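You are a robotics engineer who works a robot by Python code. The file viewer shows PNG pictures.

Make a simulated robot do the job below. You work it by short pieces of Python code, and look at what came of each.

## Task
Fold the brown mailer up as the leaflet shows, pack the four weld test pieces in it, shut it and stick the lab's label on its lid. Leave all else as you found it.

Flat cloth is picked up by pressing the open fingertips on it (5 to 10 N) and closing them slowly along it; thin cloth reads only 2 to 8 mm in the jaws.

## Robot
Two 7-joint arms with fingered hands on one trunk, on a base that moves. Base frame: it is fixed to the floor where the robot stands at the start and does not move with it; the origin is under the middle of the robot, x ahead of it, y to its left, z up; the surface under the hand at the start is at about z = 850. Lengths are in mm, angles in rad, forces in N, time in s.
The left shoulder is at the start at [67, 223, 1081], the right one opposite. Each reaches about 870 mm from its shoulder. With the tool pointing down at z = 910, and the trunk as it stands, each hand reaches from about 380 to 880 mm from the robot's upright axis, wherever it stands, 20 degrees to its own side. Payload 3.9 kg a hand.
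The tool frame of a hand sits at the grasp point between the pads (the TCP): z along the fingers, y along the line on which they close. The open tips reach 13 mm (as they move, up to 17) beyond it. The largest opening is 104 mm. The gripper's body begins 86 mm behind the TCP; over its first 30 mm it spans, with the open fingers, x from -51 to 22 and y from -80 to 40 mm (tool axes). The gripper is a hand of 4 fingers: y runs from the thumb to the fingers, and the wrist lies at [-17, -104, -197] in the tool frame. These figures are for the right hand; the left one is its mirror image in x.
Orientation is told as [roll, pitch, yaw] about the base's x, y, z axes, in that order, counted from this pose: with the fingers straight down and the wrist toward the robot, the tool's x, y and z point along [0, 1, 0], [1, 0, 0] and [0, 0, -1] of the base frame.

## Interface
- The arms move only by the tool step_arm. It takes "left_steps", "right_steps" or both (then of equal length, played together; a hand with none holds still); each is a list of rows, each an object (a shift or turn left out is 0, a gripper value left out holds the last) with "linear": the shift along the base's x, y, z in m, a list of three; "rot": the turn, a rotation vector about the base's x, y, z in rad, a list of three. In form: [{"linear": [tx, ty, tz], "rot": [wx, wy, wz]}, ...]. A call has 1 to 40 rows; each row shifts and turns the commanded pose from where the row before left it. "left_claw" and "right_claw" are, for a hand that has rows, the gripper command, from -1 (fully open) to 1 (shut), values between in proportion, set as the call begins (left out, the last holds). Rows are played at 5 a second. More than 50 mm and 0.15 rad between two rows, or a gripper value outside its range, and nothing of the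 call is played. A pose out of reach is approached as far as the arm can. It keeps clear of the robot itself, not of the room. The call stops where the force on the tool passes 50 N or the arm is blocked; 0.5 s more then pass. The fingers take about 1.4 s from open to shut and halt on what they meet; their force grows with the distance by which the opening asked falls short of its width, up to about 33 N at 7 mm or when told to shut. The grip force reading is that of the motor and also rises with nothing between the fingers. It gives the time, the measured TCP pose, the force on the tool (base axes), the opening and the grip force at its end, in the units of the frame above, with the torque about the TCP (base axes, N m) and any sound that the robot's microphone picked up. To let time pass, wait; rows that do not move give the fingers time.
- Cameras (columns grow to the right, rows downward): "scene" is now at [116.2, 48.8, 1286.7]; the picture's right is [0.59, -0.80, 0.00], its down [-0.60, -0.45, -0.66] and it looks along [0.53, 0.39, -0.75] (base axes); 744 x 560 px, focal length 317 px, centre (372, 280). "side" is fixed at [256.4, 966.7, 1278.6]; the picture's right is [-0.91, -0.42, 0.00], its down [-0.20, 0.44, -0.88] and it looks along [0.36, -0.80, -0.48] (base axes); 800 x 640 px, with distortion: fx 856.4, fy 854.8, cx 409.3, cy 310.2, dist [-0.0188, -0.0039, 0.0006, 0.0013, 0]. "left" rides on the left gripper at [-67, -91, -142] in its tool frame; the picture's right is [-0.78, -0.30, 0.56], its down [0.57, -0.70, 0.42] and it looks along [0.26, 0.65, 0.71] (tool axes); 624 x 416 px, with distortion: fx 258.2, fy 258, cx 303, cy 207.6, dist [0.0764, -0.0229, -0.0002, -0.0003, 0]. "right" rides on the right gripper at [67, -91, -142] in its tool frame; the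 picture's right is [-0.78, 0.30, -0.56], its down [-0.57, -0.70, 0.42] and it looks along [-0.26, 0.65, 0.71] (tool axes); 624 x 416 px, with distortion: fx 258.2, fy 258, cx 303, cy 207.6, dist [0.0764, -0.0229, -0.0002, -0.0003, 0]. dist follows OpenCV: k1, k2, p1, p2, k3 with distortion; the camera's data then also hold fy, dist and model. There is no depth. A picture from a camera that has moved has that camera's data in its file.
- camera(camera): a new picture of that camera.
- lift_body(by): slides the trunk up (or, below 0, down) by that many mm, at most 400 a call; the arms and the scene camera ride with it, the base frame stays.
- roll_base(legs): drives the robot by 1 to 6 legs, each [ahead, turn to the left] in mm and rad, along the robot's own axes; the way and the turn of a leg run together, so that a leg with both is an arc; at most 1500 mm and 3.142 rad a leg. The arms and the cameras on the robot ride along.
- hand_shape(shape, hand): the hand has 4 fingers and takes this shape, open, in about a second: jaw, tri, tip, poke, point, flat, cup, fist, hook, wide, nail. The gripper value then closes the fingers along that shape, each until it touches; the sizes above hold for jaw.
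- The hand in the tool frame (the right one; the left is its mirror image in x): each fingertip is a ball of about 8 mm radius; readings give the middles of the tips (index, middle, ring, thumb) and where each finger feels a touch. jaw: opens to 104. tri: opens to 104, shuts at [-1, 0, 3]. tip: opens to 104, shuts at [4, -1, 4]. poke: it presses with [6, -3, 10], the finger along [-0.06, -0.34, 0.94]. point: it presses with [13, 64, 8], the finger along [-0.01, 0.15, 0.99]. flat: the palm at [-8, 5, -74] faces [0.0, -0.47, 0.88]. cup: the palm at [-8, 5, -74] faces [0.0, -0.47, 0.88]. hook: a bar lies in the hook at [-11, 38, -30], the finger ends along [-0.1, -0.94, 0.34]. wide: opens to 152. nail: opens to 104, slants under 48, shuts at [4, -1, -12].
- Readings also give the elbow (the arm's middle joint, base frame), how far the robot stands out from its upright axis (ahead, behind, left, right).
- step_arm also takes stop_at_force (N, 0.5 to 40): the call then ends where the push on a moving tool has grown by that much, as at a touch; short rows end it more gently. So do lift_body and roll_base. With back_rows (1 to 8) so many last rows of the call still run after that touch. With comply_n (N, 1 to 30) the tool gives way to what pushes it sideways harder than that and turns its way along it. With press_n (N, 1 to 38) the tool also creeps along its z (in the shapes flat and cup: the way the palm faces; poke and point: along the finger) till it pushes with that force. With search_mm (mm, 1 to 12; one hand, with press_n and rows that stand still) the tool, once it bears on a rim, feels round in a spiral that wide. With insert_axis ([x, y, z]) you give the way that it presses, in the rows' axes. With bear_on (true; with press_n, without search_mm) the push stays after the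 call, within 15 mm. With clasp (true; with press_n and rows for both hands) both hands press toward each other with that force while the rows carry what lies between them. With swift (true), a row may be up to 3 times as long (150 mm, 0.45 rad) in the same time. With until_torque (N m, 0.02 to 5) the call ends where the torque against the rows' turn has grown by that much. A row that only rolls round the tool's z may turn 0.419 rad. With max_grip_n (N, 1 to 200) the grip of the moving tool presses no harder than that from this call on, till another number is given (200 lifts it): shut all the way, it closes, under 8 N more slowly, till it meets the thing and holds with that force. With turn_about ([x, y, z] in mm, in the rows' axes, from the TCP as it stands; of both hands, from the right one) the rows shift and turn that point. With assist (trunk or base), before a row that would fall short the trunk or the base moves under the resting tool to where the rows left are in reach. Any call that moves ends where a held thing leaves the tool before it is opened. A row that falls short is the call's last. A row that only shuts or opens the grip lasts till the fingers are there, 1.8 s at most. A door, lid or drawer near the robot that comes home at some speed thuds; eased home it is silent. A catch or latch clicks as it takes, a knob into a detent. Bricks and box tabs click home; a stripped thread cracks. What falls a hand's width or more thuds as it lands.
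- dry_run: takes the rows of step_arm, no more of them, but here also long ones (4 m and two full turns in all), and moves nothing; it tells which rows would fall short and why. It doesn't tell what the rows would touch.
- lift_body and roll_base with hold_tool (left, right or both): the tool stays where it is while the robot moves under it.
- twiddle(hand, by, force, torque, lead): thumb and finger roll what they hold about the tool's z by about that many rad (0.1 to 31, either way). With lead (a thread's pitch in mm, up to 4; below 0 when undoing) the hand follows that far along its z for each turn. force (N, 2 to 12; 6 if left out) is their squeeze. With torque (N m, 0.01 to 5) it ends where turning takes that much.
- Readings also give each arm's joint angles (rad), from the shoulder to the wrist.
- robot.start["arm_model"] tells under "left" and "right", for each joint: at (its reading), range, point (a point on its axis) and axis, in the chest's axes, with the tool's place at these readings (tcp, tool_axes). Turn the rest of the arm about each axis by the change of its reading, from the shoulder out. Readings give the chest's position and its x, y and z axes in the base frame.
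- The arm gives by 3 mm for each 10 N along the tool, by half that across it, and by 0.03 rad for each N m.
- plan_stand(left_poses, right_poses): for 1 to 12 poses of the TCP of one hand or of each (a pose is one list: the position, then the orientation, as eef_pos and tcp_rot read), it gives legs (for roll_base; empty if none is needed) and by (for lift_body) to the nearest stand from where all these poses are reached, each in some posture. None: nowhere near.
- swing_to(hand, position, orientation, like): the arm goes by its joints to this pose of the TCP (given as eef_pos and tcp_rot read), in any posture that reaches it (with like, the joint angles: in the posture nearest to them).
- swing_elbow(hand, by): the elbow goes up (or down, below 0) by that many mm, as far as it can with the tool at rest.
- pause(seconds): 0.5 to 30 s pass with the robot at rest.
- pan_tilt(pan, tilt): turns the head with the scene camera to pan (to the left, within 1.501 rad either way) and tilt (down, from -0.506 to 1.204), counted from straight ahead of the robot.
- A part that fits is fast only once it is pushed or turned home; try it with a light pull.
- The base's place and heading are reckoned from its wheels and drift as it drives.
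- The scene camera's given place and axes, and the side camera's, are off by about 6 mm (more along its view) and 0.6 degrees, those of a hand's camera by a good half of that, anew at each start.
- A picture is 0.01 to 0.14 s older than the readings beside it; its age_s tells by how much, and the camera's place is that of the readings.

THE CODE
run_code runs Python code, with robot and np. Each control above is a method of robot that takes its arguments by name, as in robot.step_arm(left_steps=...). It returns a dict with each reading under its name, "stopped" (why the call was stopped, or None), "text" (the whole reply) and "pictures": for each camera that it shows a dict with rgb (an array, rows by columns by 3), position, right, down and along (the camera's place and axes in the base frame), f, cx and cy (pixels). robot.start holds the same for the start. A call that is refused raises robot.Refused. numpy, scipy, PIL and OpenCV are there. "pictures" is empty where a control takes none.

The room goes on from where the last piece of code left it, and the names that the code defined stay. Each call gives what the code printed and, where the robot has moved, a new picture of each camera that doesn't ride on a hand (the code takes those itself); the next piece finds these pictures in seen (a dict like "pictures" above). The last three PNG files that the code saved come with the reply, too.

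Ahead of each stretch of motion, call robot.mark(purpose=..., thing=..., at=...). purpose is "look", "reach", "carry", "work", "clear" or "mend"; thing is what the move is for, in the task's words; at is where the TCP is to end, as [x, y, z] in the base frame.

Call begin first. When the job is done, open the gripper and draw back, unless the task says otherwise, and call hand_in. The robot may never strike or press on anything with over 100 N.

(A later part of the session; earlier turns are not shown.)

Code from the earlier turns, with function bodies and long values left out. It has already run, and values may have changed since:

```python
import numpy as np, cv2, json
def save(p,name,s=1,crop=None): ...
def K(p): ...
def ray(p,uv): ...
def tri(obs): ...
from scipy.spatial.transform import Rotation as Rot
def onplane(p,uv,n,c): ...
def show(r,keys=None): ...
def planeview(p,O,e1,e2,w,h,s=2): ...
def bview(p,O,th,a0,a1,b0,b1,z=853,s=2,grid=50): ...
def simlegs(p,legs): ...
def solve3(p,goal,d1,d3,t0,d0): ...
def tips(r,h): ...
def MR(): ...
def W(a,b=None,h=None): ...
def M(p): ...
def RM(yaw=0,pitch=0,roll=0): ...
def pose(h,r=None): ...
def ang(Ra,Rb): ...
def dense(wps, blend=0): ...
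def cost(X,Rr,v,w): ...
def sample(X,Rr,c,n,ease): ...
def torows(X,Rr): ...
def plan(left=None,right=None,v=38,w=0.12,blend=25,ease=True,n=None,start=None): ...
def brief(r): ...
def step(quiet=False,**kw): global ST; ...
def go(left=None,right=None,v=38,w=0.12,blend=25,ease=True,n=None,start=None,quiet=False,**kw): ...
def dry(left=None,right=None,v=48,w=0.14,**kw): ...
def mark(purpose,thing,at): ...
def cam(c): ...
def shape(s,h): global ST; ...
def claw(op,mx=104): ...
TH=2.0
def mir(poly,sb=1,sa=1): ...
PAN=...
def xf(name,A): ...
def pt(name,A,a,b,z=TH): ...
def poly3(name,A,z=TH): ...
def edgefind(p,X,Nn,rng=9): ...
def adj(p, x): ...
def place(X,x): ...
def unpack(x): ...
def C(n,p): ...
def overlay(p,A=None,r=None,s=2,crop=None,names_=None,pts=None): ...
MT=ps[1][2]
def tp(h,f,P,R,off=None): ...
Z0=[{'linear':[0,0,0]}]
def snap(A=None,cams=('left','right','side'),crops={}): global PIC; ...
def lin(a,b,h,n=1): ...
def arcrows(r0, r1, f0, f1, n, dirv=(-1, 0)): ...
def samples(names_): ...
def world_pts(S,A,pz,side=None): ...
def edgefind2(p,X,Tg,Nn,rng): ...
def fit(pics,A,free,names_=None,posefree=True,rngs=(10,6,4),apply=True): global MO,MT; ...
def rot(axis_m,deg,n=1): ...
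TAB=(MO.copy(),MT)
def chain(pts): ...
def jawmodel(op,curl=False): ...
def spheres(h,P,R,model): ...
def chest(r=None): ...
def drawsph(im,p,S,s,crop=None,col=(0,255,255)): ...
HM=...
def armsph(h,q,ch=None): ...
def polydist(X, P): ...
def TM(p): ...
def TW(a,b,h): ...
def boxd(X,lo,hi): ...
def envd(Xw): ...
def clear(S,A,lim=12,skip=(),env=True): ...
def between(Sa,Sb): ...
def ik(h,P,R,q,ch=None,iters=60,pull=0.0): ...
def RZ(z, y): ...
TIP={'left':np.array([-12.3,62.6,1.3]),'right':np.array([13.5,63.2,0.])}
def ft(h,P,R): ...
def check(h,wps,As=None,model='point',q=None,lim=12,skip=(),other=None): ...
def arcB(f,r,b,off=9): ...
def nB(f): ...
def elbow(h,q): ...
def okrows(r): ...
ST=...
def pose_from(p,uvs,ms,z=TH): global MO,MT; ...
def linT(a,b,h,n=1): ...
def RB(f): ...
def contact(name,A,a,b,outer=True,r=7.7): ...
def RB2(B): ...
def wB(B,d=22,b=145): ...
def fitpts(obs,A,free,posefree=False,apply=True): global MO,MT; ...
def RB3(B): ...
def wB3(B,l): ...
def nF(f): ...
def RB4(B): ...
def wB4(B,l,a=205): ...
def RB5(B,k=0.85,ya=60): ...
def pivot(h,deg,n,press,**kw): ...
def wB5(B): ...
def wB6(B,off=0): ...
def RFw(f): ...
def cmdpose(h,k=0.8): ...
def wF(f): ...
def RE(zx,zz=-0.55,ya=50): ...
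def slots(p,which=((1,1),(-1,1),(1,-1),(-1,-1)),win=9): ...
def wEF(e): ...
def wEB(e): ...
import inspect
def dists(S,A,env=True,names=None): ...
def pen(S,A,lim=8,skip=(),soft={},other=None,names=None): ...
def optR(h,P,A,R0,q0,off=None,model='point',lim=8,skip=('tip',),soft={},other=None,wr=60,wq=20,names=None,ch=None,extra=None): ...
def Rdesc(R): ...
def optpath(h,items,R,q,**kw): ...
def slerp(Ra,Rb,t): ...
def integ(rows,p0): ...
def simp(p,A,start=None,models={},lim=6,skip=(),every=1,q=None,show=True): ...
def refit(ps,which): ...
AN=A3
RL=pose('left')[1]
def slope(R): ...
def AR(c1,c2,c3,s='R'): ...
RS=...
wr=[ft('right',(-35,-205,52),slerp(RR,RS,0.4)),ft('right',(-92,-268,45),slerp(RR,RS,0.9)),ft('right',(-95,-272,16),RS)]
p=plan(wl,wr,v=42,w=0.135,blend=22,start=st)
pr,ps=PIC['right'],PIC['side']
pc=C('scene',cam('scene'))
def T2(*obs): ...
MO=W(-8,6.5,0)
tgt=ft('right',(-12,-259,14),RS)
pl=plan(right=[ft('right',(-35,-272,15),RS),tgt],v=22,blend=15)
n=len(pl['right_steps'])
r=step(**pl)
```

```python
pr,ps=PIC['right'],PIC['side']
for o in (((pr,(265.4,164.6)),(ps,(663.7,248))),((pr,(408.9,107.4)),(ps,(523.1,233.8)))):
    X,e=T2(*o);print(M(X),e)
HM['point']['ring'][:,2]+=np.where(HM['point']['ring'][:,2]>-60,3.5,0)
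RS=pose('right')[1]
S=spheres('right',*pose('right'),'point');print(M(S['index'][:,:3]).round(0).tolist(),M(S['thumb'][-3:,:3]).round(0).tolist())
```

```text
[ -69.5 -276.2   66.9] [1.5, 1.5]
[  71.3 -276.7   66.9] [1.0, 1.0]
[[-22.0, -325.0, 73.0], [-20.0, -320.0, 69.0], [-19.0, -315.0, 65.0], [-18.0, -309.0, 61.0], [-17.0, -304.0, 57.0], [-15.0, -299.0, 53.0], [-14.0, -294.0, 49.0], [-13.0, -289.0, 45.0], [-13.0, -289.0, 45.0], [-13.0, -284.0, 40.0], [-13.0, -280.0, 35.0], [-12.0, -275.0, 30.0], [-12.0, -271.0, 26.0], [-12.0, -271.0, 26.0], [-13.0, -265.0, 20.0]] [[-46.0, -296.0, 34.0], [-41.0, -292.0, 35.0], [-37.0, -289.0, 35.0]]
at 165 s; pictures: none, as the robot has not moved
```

```python
def xf(name,A):
    par,hp,ax,_=PAN[name]
    if par is None:
        t=A.get('tilt',0)
        if not t: return np.eye(3),np.zeros(3)
        Rr=Rot.from_rotvec([-np.radians(t),0,0]).as_matrix();h=np.array([0,100.,0]);return Rr,h-Rr@h
    Rp,tp_=xf(par,A);Rr=Rot.from_rotvec(np.array([ax[0],ax[1],0.])*np.radians(A.get(name,0))).as_matrix()
    h=np.array([hp[0],hp[1],TH/2]);return Rp@Rr,Rp@(h-Rr@h)+tp_
At={**AN,'tilt':10.5,'oR':-1,'oL':-7}
print(pt('iR',At,0,-284))
save(overlay(ps,At,ST,s=2.2,crop=(380,150,800,640)),'side.png')
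RL=pose('left')[1]
def Rax(axis,deg,R): return Rot.from_rotvec(MR()@np.array(axis,float)*np.radians(deg)).as_matrix()@R
RH2=RM(-66,-10,0);RH2a=Rax((0,1,0),-9,RH2)
wl=[ft('left',(-10,181,45),RL),ft('left',(-14,168,112),RL),ft('left',(10,60,120),slerp(RL,RH2a,.7)),ft('left',(38,-8,80),RH2a),ft('left',(41,-9,30),RH2a)]
p=plan(left=wl,v=40,blend=22)
simp(p,{**AN,'tilt':7.5,'oR':4},lim=12)
check('left',[ft('left',(41,-9,9),RH2a),ft('left',(41,-9,9),RH2)],AN,lim=12,skip=('tip',))
```

```text
[   0.  -277.7   69.1]
0  l[-10, 181, 2] [('tip', 'oL', 4)] 
1  l[-10, 181, 34] [] 
2  l[-12, 176, 71] [] 
3  l[-12, 164, 106] [] 
4  l[-5, 129, 115] [('palm', 'dL', 9), ('ring', 'dL', 9)] 
5  l[3, 92, 118] [] 
6  l[12, 55, 115] [] 
7  l[25, 24, 99] [] 
8  l[36, -3, 78] [('ring', 'lid', 7)] 
9  l[40, -9, 47] [('ring', 'B', 5), ('ring', 'lid', 5)] 
10  l[41, -9, 30] [('ring', 'B', 4), ('tip', 'base', 7), ('ring', 'lid', 9)] 
{'left': [0.09, 0.99, -0.33, 1.94, 1.46, -0.82, -0.84], 'right': [0.46, 1.22, -0.93, 1.94, 1.99, -0.5, -0.26]}
0 ikerr 0 [0.07, 0.91, -0.31, 1.89, 1.41, -0.85, -0.9] [('ring', 'B', 4), ('index', 'base', 8), ('thumb', 'eBL', 10), ('index', 'table', 10), ('thumb', 'eFL', 11), ('ring', 'lid', 12)] 
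1 ikerr 0 [0.17, 0.91, -0.34, 1.82, 1.47, -0.98, -0.8] [('wrist', 'dL', -7), ('ring', 'B', -1), ('palm', 'lid', 1), ('ring', 'lid', 2), ('palm', 'B', 4), ('index', 'base', 8), ('index', 'table', 10), ('thumb', 'eBL', 11), ('palm', 'dL', 12)]
at 165 s; pictures: side.png
```

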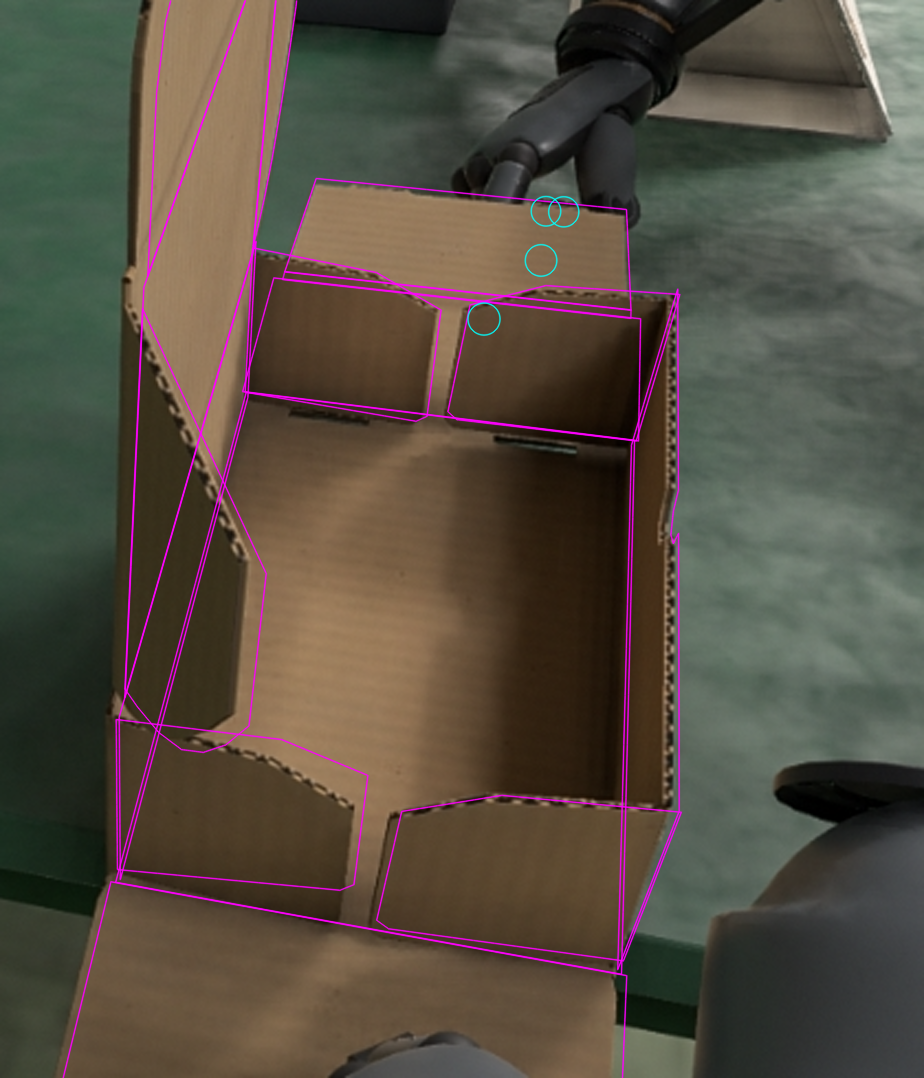

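```python
wl=[ft('left',(-10,181,45),RL),ft('left',(-20,168,112),RL),ft('left',(0,60,120),slerp(RL,RH2a,.7)),ft('left',(33,-8,80),RH2a),ft('left',(37,-9,32),RH2a)]
p=plan(left=wl,v=38,blend=22)
n=len(p['left_steps'])
rows={'left_steps':Z0*2+p['left_steps'],'right_steps':lin(1,9.5,1.5,2)+Z0*n}
mark('reach','base of the mailer, to hold it down',wl[-1][0])
r=step(**rows)
snap({**AN,'tilt':7.5,'oR':3,'sR':1,'iR':1},('right','side'),{'side':(380,150,800,640)})
```

```text
stopped: None | t 167.7 | chest z 1234.3
left M [25.7 50.4 19.7] ypr [-67.9 -13.3   8.5] F [ 0.1 -1.1 -0.4] T [0.02, 0.01, 0.03] op 96.2 g 0.0 point
    tips [[36.5, -10.5, 32.0], [20.6, 69.9, 73.7], [35.0, 80.1, 81.2], [14.8, 20.5, 49.0]] q [0.09, 1.0, -0.33, 1.96, 1.45, -0.82, -0.83]
right M [ -57.8 -283.     0.5] ypr [33.1 -6.3 37.2] F [-0.2 -0.6 -0.5] T [0.01, 0.01, 0.01] op 95.9 g 0.1 point
    tips [[-11.4, -240.3, 15.9], [-43.7, -324.6, 37.5], [-36.2, -340.1, 29.3], [-34.5, -270.2, 35.2]] q [0.53, 1.21, -1.01, 1.96, 1.93, -0.45, -0.18]
  * left joints allow a turn about the tool's z of [2.967, -2.269]
  * right joints allow a turn about the tool's z of [0.0, -2.967]
at 168 s; pictures: scene, side, right.png, side.png
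```

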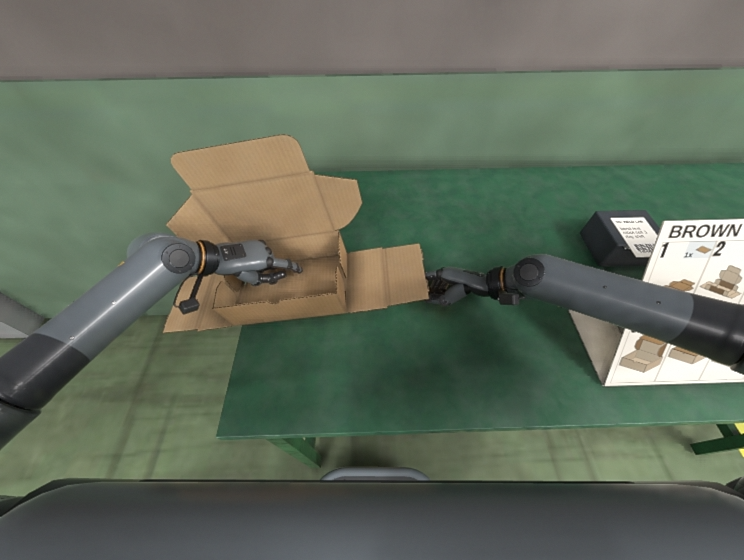

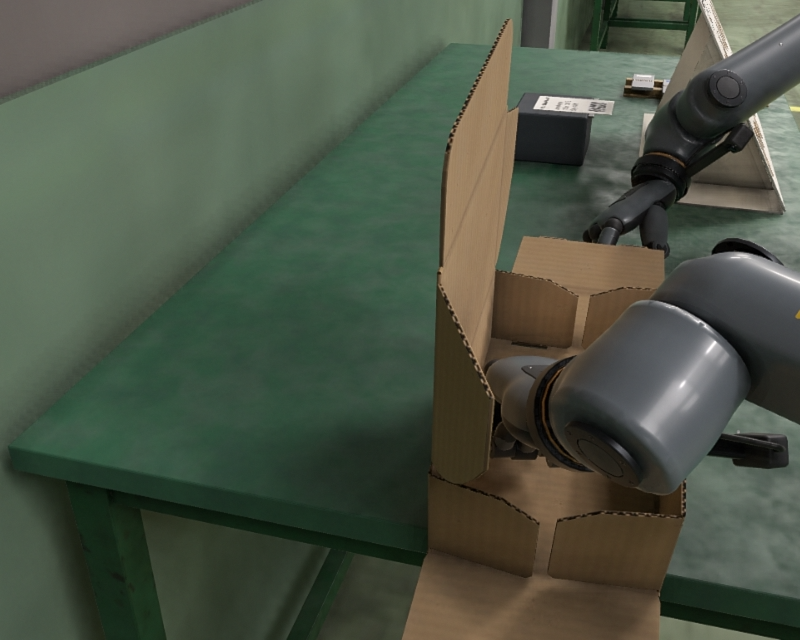

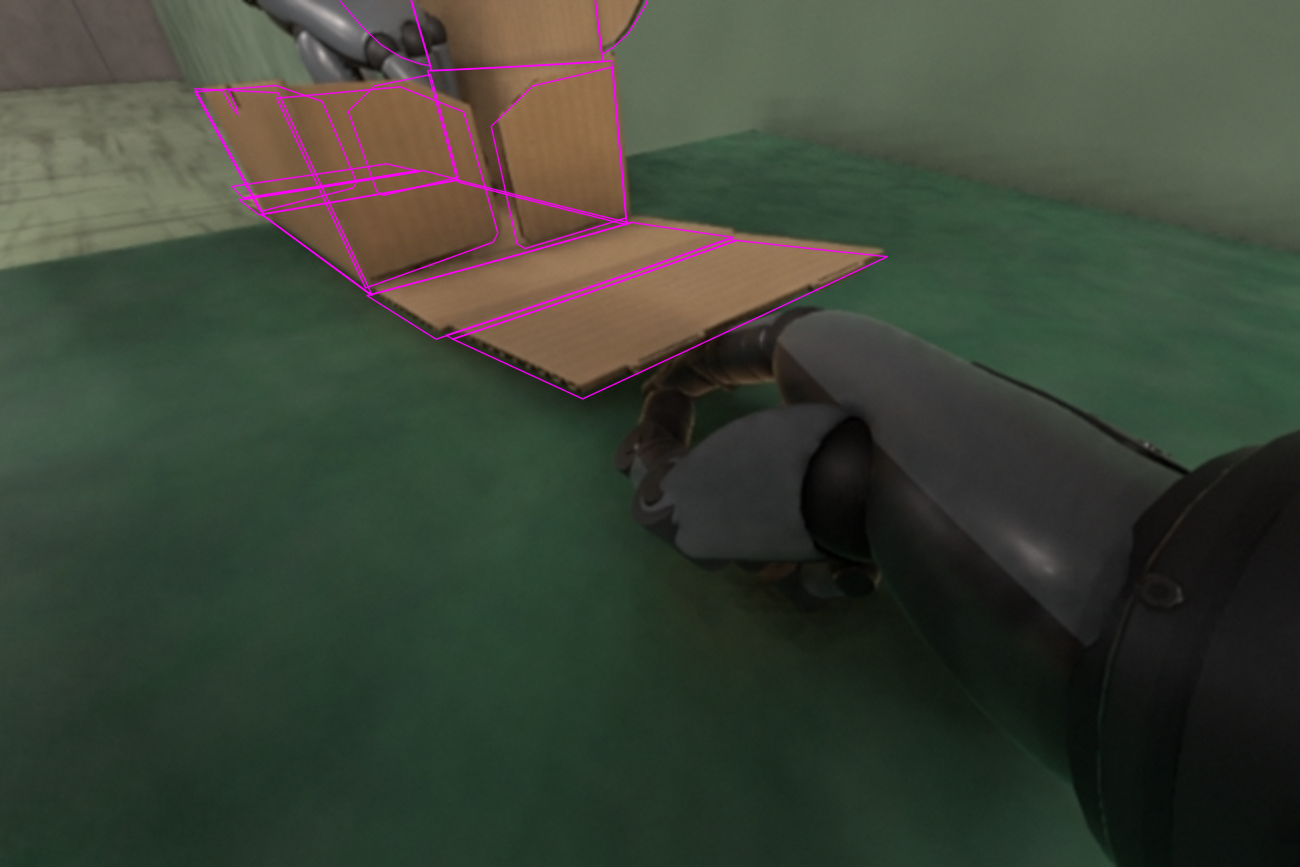

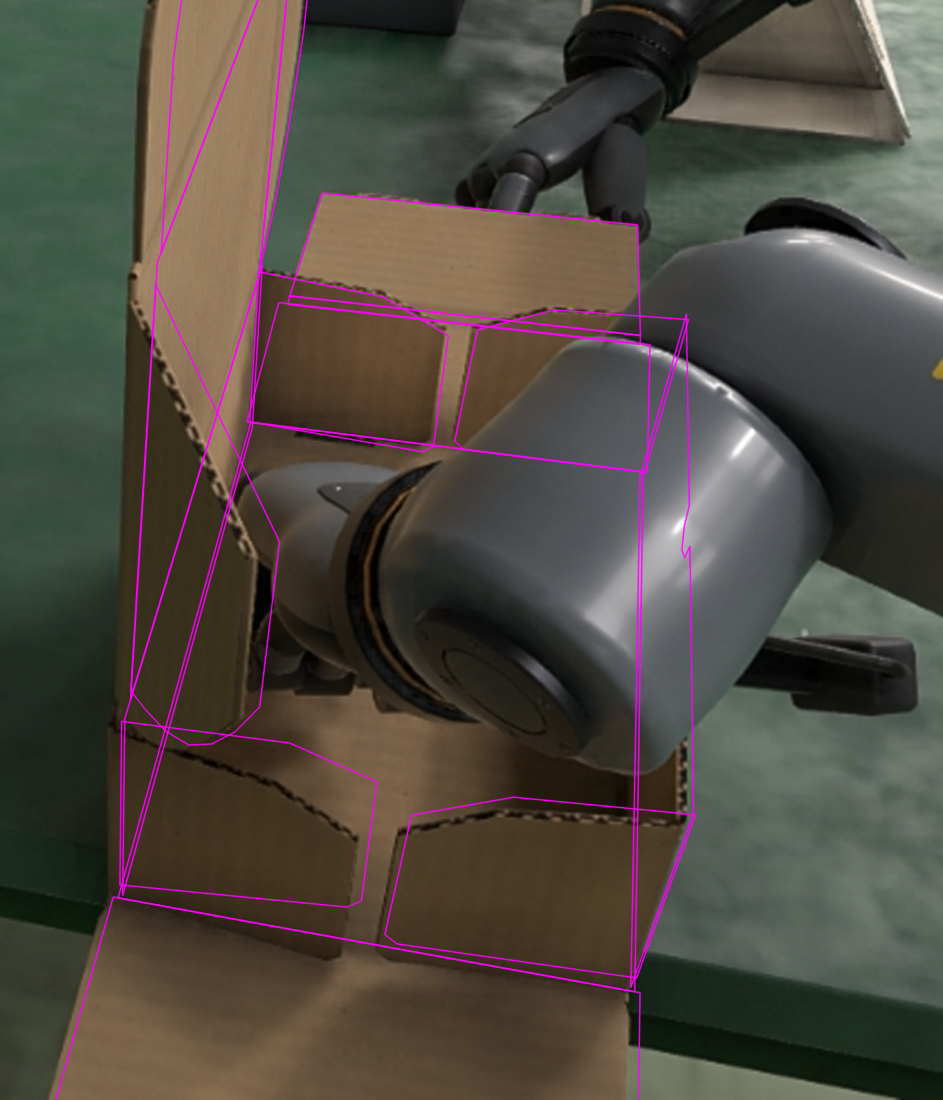

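```python
mark('work','hold the mailer base down',ft('left',(37,-9,9),RH2a)[0])
r=step(left_steps=lin(0,0,-10,2),quiet=True)
r=step(left_steps=Z0*3,press_n=18,bear_on=True,insert_axis=[0,0,-1])
Ax={**AN,'oR':14,'sR':4,'iR':4,'eBL':82}
snap(Ax,('right','left','side'),{'side':(380,150,800,640)})
```

```text
stopped: None | t 169.6 | chest z 1235.5
left M [26.  52.1 -7. ] ypr [-67.7 -14.4   8.4] F [-1.3  2.4  8.7] T [-0.53, -0.22, -0.03] op 0.3 g 0.1 point
    tips [[37.7, -10.4, 8.3], [20.6, 72.5, 46.6], [35.0, 82.9, 54.0], [15.0, 22.7, 22.8]] q [0.08, 0.96, -0.35, 1.9, 1.47, -0.79, -0.91]
right M [ -58.8 -283.2    1. ] ypr [33.2 -6.4 37.2] F [-0.2 -0.6 -1.1] T [-0.01, 0.03, 0.02] op 95.9 g 0.2 point
    tips [[-12.3, -241.5, 16.5], [-44.6, -324.9, 38.0], [-37.1, -340.3, 29.8], [-35.5, -270.4, 35.7]] q [0.53, 1.21, -1.01, 1.96, 1.93, -0.45, -0.18]
  * left_mean force [-0.93, 1.6, 5.27]
  * left_still pressing with 18
  * left_touch [[-14.2, 63.1, 3.8], None, None, None]
  * right_mean force [-0.09, -0.15, -0.62]
  * right_touch [[20.9, 54.0, -49.8], None, None, None]
  * left joints allow a turn about the tool's z of [2.967, -1.92]
at 170 s; pictures: scene, side, right.png, left.png, side.png
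```

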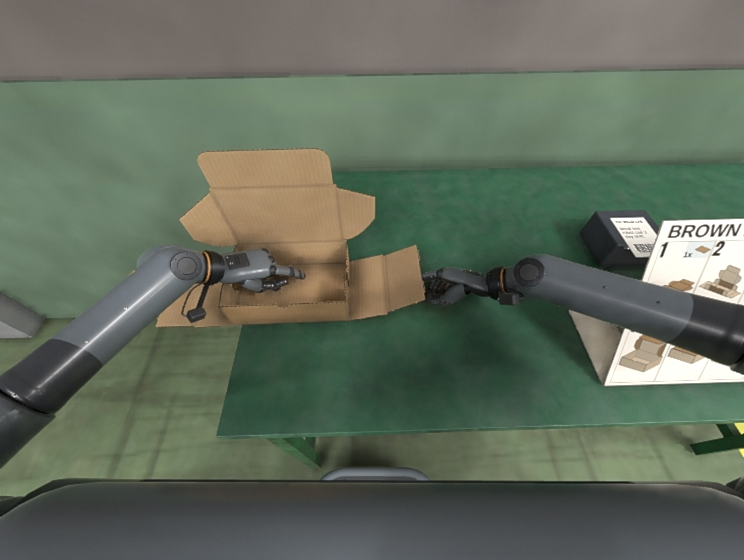

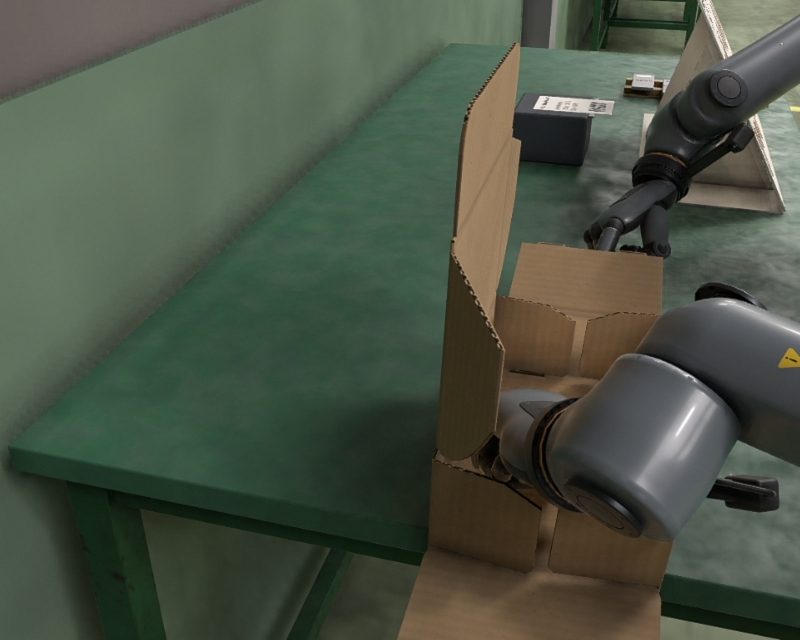

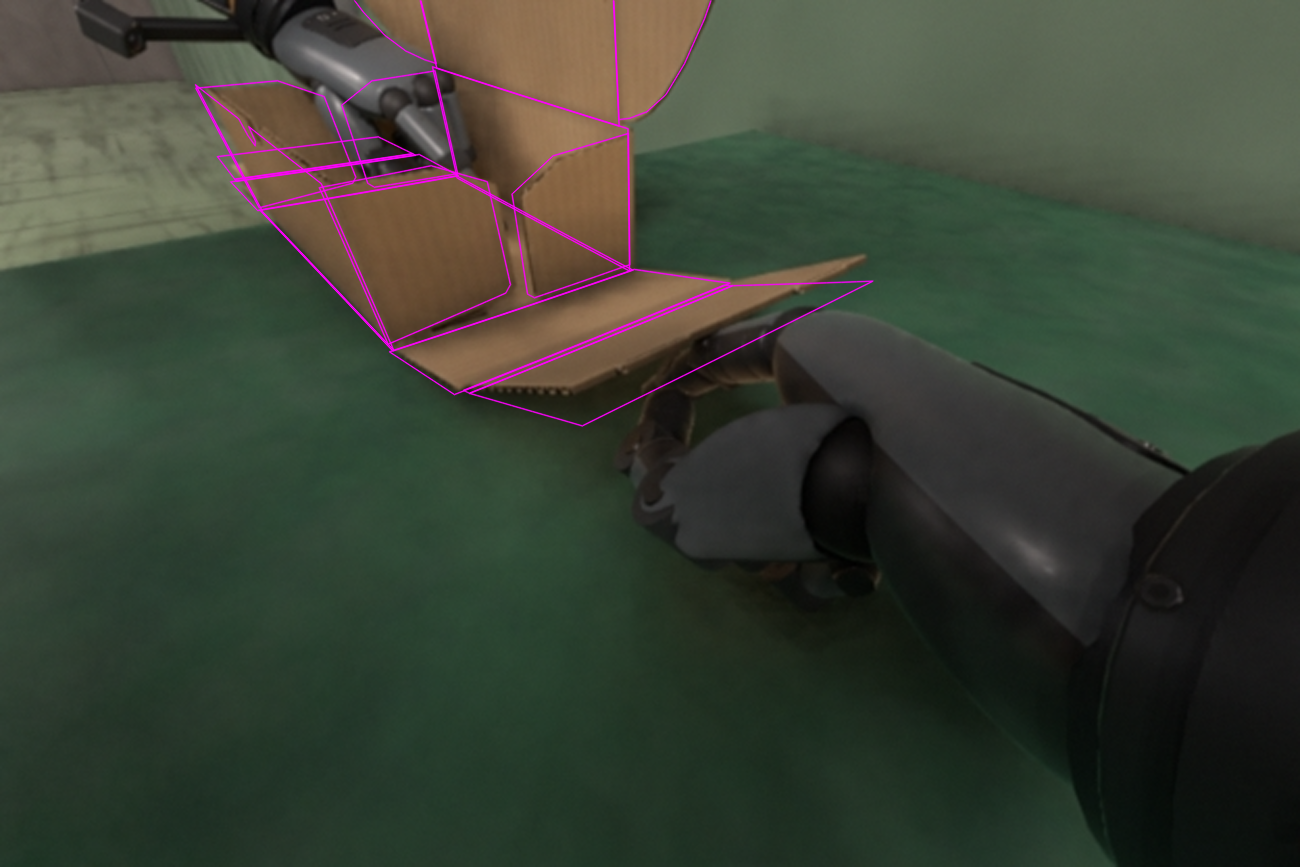

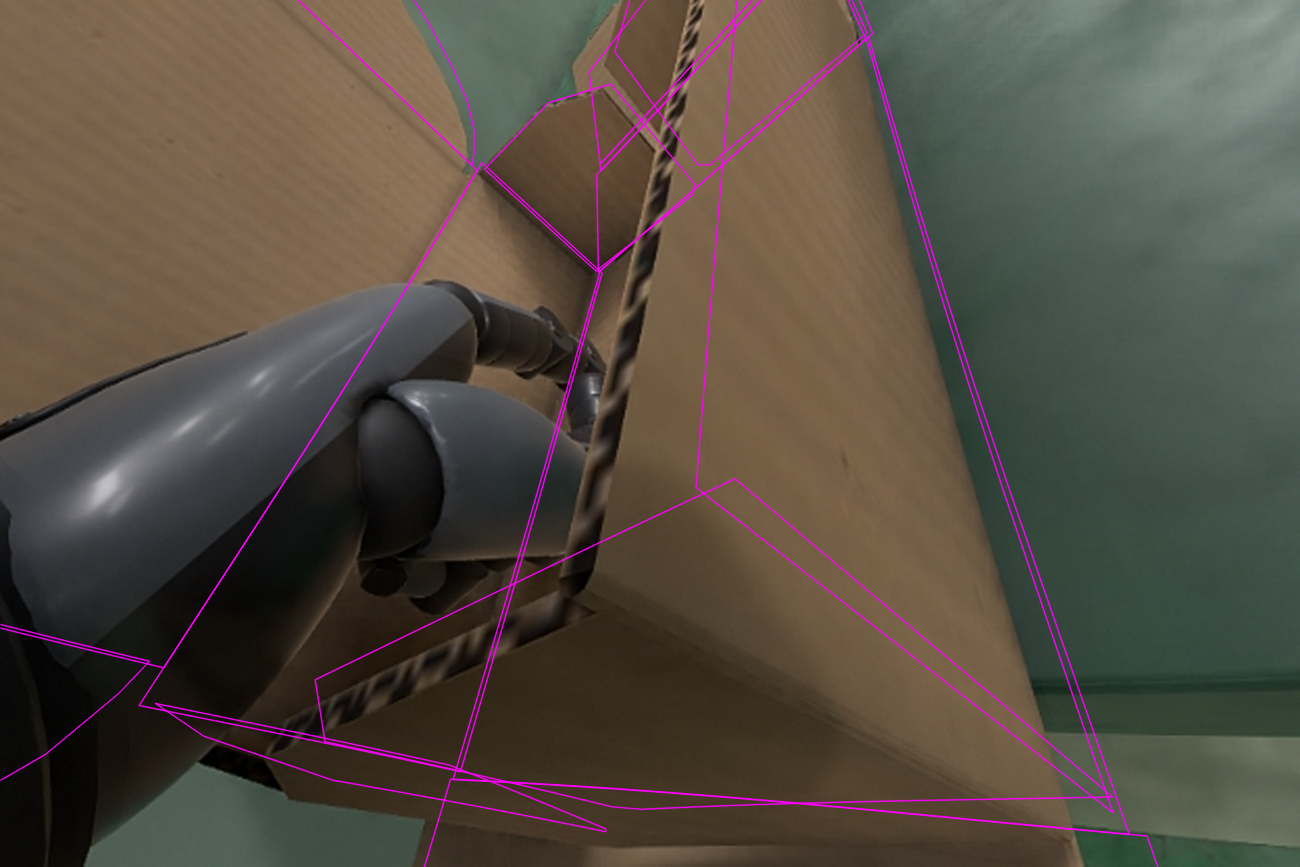

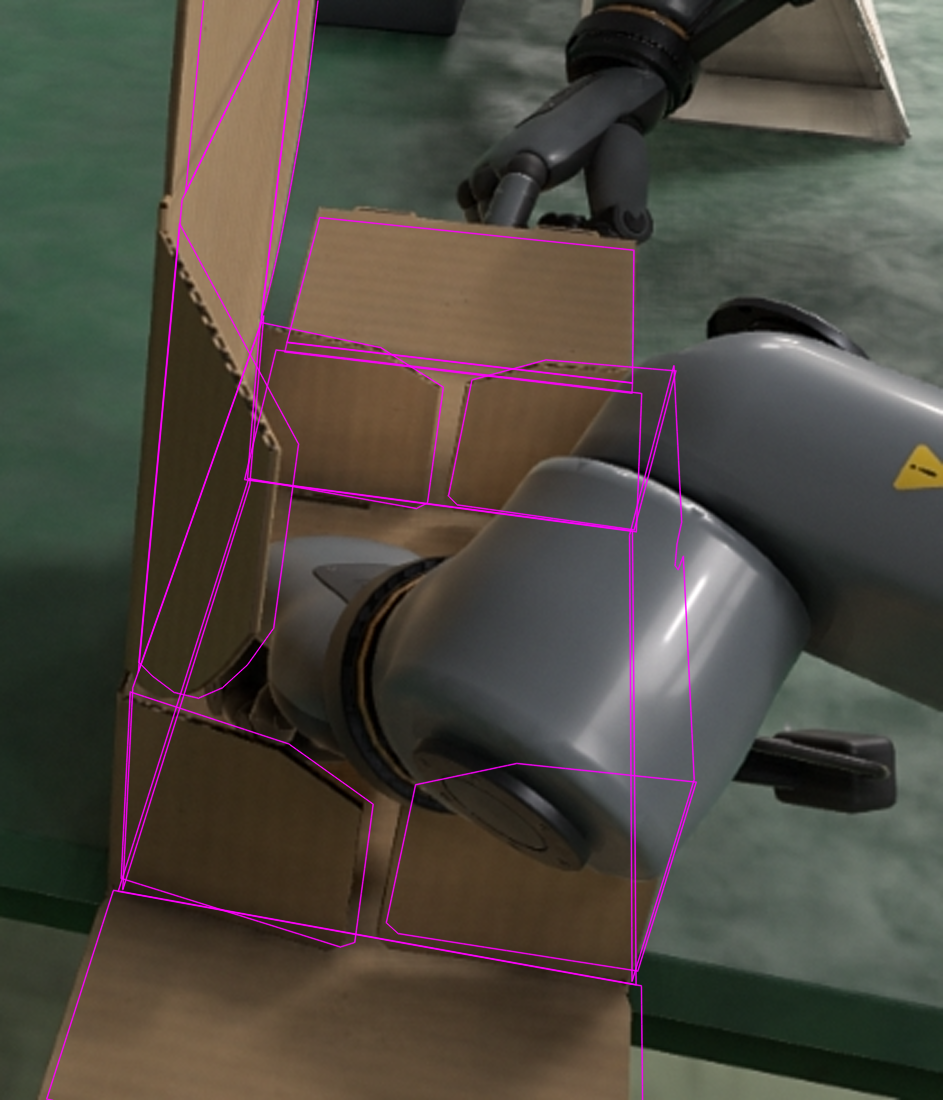

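```python
Ax={**AN,'oR':14,'sR':8,'iR':8,'eBL':86,'dL':34}
Ax=fit([PIC['right'],PIC['side']],Ax,['F','B','lid','dL','dR','oR','iR','eBL','eFL','eBR','eFR','oL'],posefree=True)
Ax=fit([PIC['right'],PIC['side']],Ax,['F','B','lid','dL','dR','oR','iR','eBL','eFL','eBR','eFR','oL'],posefree=True,rngs=(4,3))
for c,cr,s in (('right',(60,0,460,240),3.2),('side',(380,20,800,640),1.8),('left',None,2)): save(overlay(PIC[c],Ax,None,s=s,crop=cr),c+'.png')
print(TM(MO),np.degrees(MT-TAB[1]))
```

```text
shift [2.  3.5] turn -0.33 {'F': np.float64(88.0), 'B': np.float64(90.5), 'lid': np.float64(2.9), 'dL': np.float64(38.3), 'dR': np.float64(1.0), 'oR': np.float64(14.8), 'iR': np.float64(4.5), 'eBL': np.float64(83.7), 'eFL': np.float64(83.8), 'eBR': np.float64(85.5), 'eFR': np.float64(93.6), 'oL': np.float64(-1.2)} [(105, 0.45), (122, 0.32)]
shift [ 0.  -0.1] turn 0.01 {'F': np.float64(87.9), 'B': np.float64(90.6), 'lid': np.float64(2.8), 'dL': np.float64(38.2), 'dR': np.float64(0.9), 'oR': np.float64(14.7), 'iR': np.float64(4.6), 'eBL': np.float64(83.7), 'eFL': np.float64(83.8), 'eBR': np.float64(85.3), 'eFR': np.float64(92.9), 'oL': np.float64(-1.3)} [(93, 0.36), (114, 0.3)]
[-52.7 166.    0. ] 0.01289684709920631
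at 170 s; pictures: right.png, side.png, left.png
```

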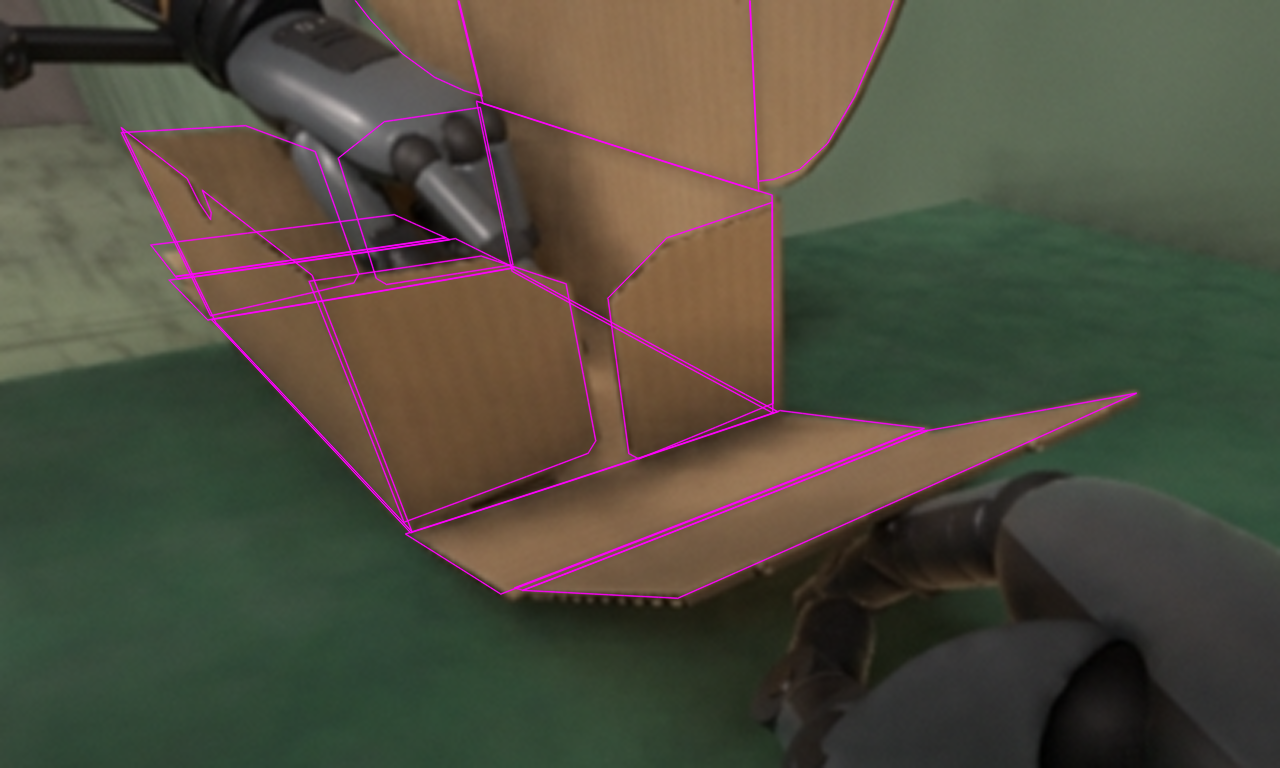

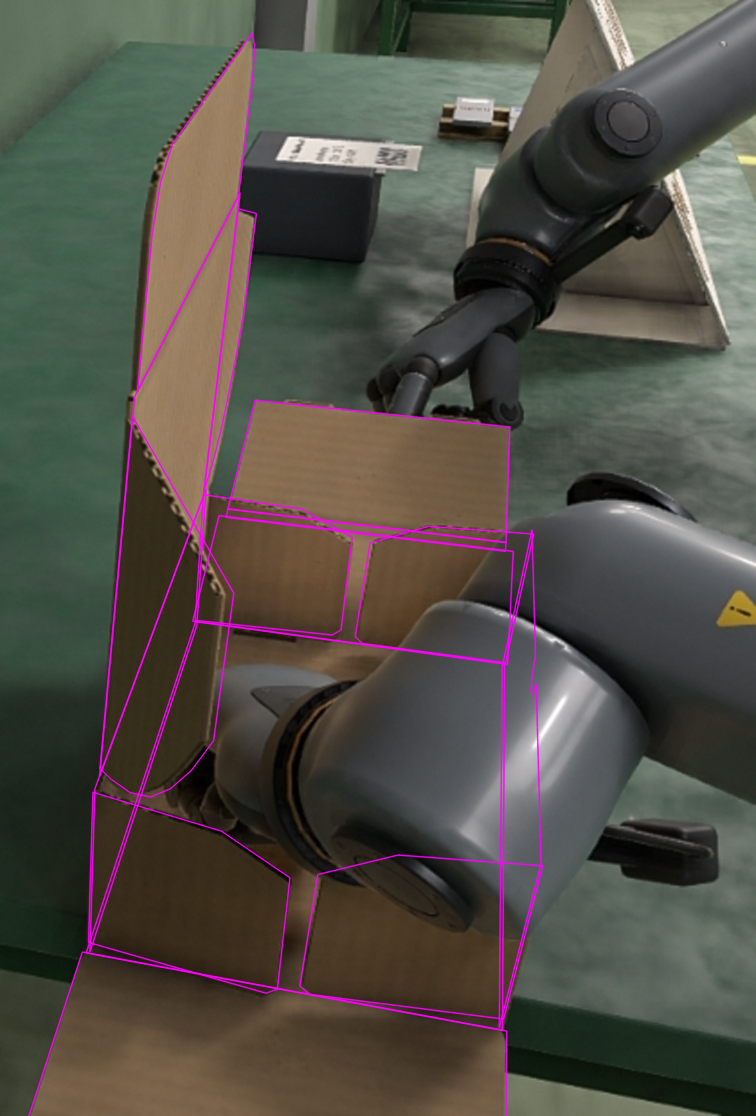

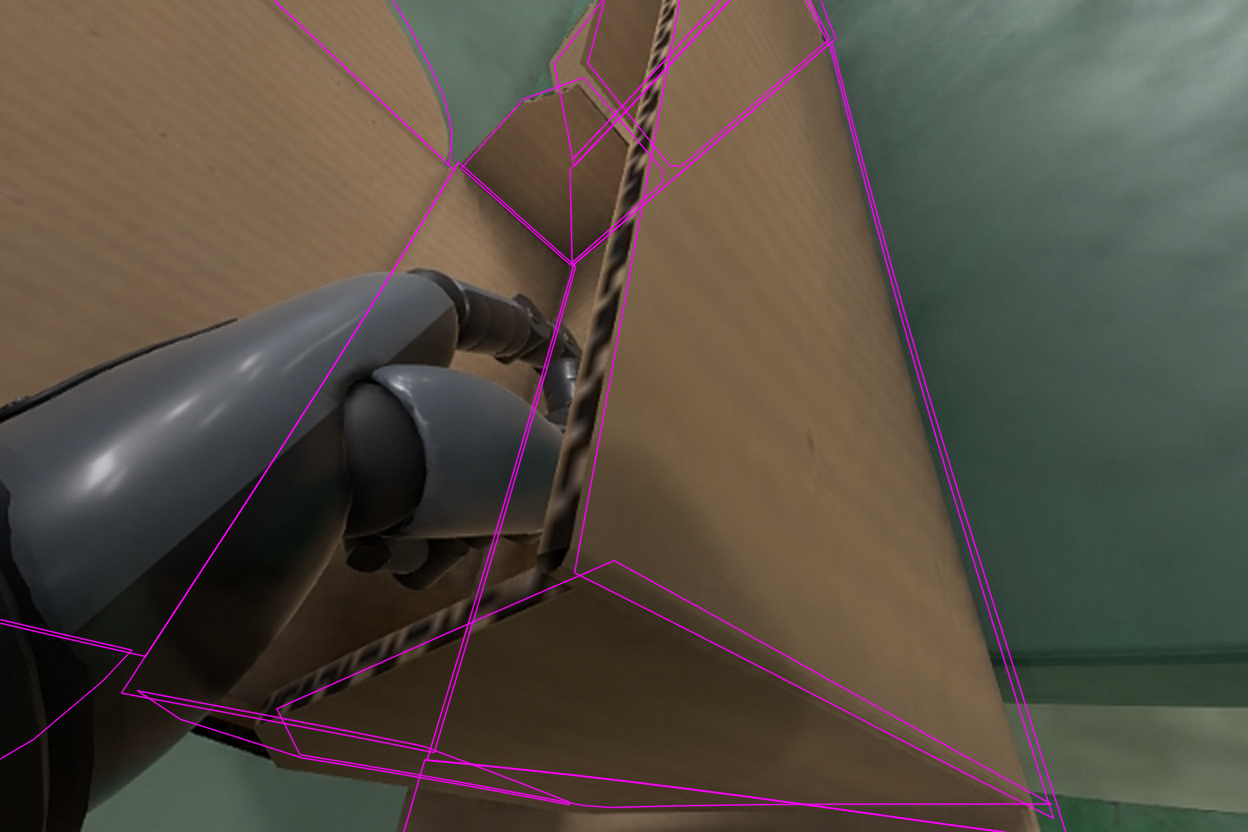

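```python
AN=Ax
P,R=pose('left');tip=tips(ST,'left')[0]
Rn=Rax((0,1,0),11,R);check('left',[(tip-Rn@TIP['left'],Rn)],AN,lim=8,skip=('tip',))
mark('work','hold the mailer base down and its lid back',tip-Rn@TIP['left'])
r=step(left_steps=rot((0,1,0),11,3),turn_about=[float(x) for x in tip-P],press_n=18,bear_on=True,insert_axis=[0,0,-1])
snap(None,('right','side'))
Ax=fit([PIC['right'],PIC['side']],{**AN,'lid':-1,'dL':33},['F','B','lid','dL','dR','oR','iR','eBL','eFL','eBR','eFR','oL'],posefree=True)
for c,cr,s in (('right',(60,0,460,240),3.2),('side',(380,20,800,640),1.8)): save(overlay(PIC[c],Ax,None,s=s,crop=cr),c+'.png')
```

```text
0 ikerr 0 [0.2, 0.96, -0.39, 1.81, 1.54, -0.95, -0.79] [('wrist', 'dL', -6), ('ring', 'B', 4), ('palm', 'lid', 5), ('ring', 'lid', 6), ('palm', 'B', 7), ('index', 'base', 8)] 
stopped: None | t 170.7 | chest z 1234.4
left M [21.7 47.7 -5.9] ypr [-65.2 -11.1  -1.7] F [-1.3  4.1 15.8] T [-0.99, -0.44, -0.02] op 0.3 g 0.0 point
    tips [[36.6, -14.8, 8.5], [25.8, 69.0, 47.5], [41.1, 79.5, 52.1], [16.3, 18.7, 25.8]] q [0.19, 0.95, -0.38, 1.8, 1.55, -0.94, -0.82]
right M [ -59.5 -286.6    0.9] ypr [33.5 -6.4 37.4] F [ 0.1 -0.6 -0.2] T [0.02, 0.02, -0.02] op 95.9 g 0.1 point
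    tips [[-13.2, -244.1, 15.2], [-45.1, -328.2, 37.8], [-37.5, -343.7, 29.5], [-36.2, -273.7, 35.6]] q [0.53, 1.21, -1.01, 1.96, 1.93, -0.45, -0.18]
  * left_still pressing with 18
  * left_touch [[-12.9, 64.3, 2.5], None, None, None]
  * right_touch [[21.4, 53.6, -49.2], None, None, None]
  * left joints allow a turn about the tool's z of [2.793, -2.967]
shift [-0.1 -0.3] turn -0.02 {'F': np.float64(86.8), 'B': np.float64(89.7), 'lid': np.float64(4.0), 'dL': np.float64(36.6), 'dR': np.float64(1.6), 'oR': np.float64(14.6), 'iR': np.float64(5.2), 'eBL': np.float64(83.1), 'eFL': np.float64(108.5), 'eBR': np.float64(88.5), 'eFR': np.float64(92.3), 'oL': np.float64(-1.0)} [(112, 0.41), (111, 0.26)]
at 171 s; pictures: scene, side, right.png, side.png
```

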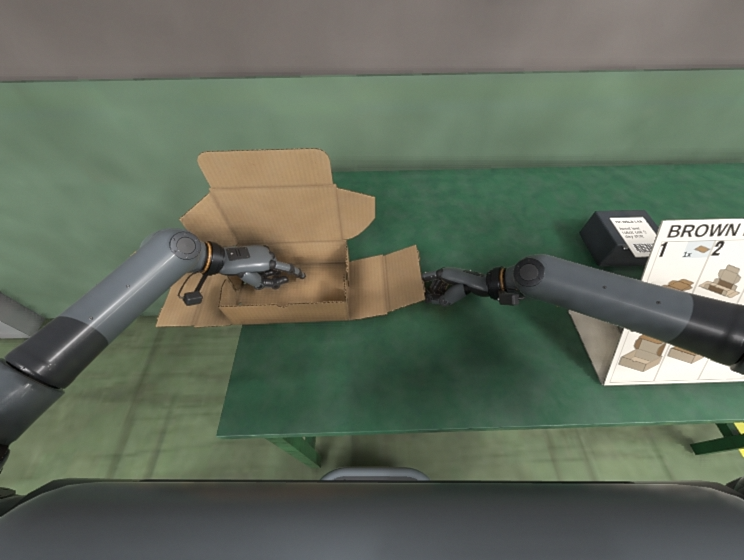

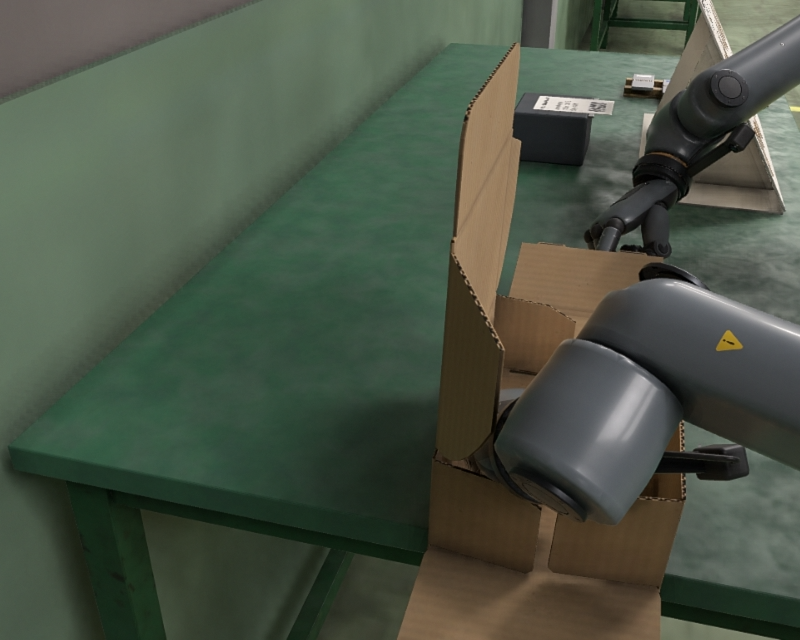

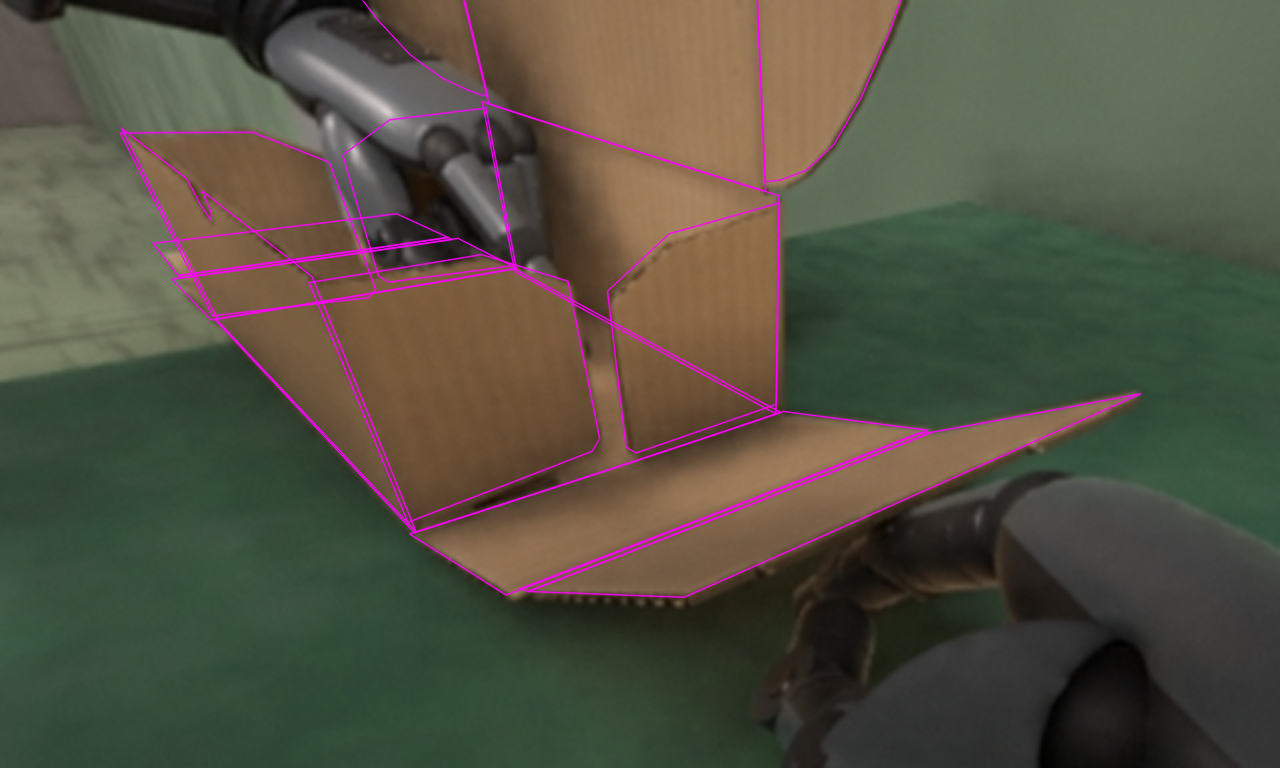

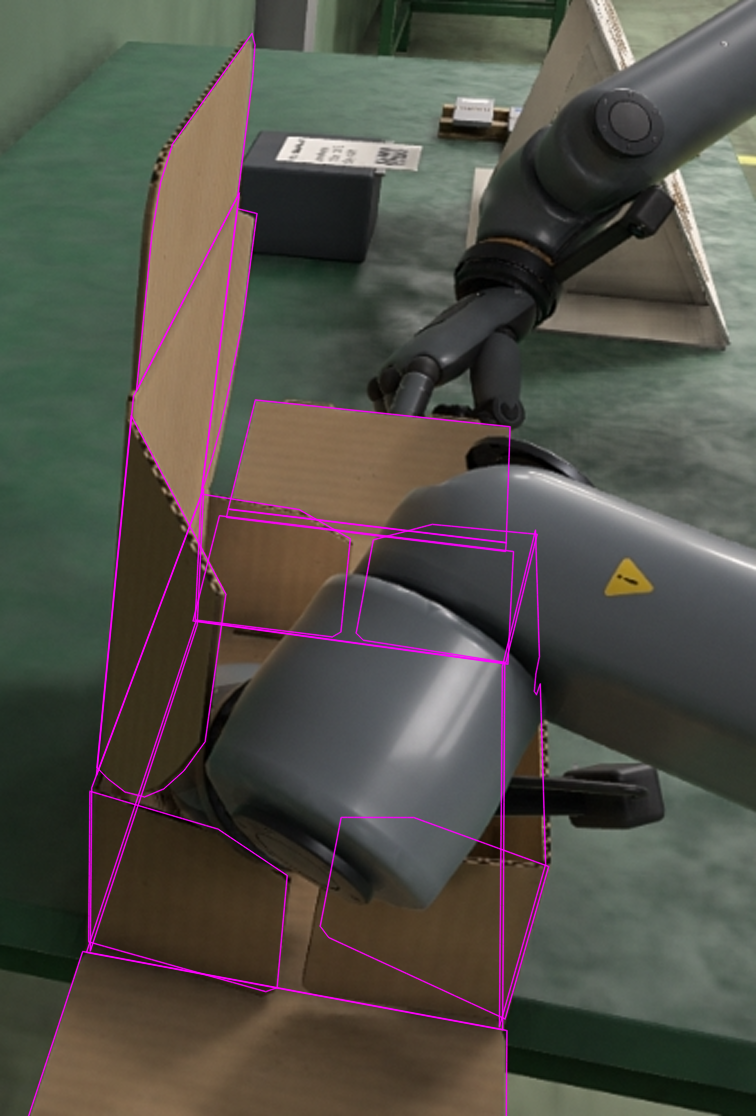

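```python
P,R=pose('left');tip=tips(ST,'left')[0]
r=step(left_steps=rot((0,1,0),6,2),turn_about=[float(x) for x in tip-P],press_n=18,bear_on=True,insert_axis=[0,0,-1])
snap(None,('right','side'))
FREE=['F','B','lid','dL','dR','oR','iR','eBR','eFR']
Ax=fit([PIC['right'],PIC['side']],{**AN,'lid':-1,'dL':33},FREE,posefree=True)
for c,cr,s in (('right',(60,0,460,240),3.2),('side',(380,20,800,640),1.8)): save(overlay(PIC[c],Ax,None,s=s,crop=cr),c+'.png')
```

```text
stopped: None | t 171.6 | chest z 1234.4
left M [20.4 47.3 -5.2] ypr [-64.7  -9.3  -7. ] F [-0.9  3.1 19.7] T [-1.12, -0.56, 0.01] op 0.3 g 0.0 point
    tips [[36.2, -15.2, 8.4], [29.7, 69.0, 47.3], [45.5, 79.5, 50.3], [17.9, 18.6, 27.2]] q [0.25, 0.94, -0.4, 1.74, 1.6, -1.03, -0.79]
right M [ -59.5 -286.5    1.1] ypr [33.5 -6.4 37.4] F [-0.  -0.1 -0.7] T [0.01, 0.07, -0.01] op 95.9 g 0.0 point
    tips [[-13.2, -244.0, 15.4], [-45.1, -328.1, 38.0], [-37.5, -343.6, 29.7], [-36.2, -273.6, 35.8]] q [0.53, 1.21, -1.01, 1.96, 1.93, -0.45, -0.18]
  * left_still pressing with 18
  * left_touch [[-11.8, 63.7, 3.9], None, None, None]
  * right_touch [[20.8, 52.2, -48.8], None, None, None]
  * left joints allow a turn about the tool's z of [2.618, -2.793]
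Traceback (most recent call last):
  File "code99", line 5, in <module>
    Ax=fit([PIC['right'],PIC['side']],{**AN,'lid':-1,'dL':33},FREE,posefree=True)
  File "code21", line 42, in fit
    S=samples(names_ or list(FREE));x=np.r_[MO[:2],MT,[A.get(k,0) for k in free]];x0=x.copy()
  File "code21", line 14, in samples
    for p,q in FREE[n]:
               ~~~~^^^
TypeError: list indices must be integers or slices, not str
at 172 s; pictures: scene, side, right.png, side.png
```

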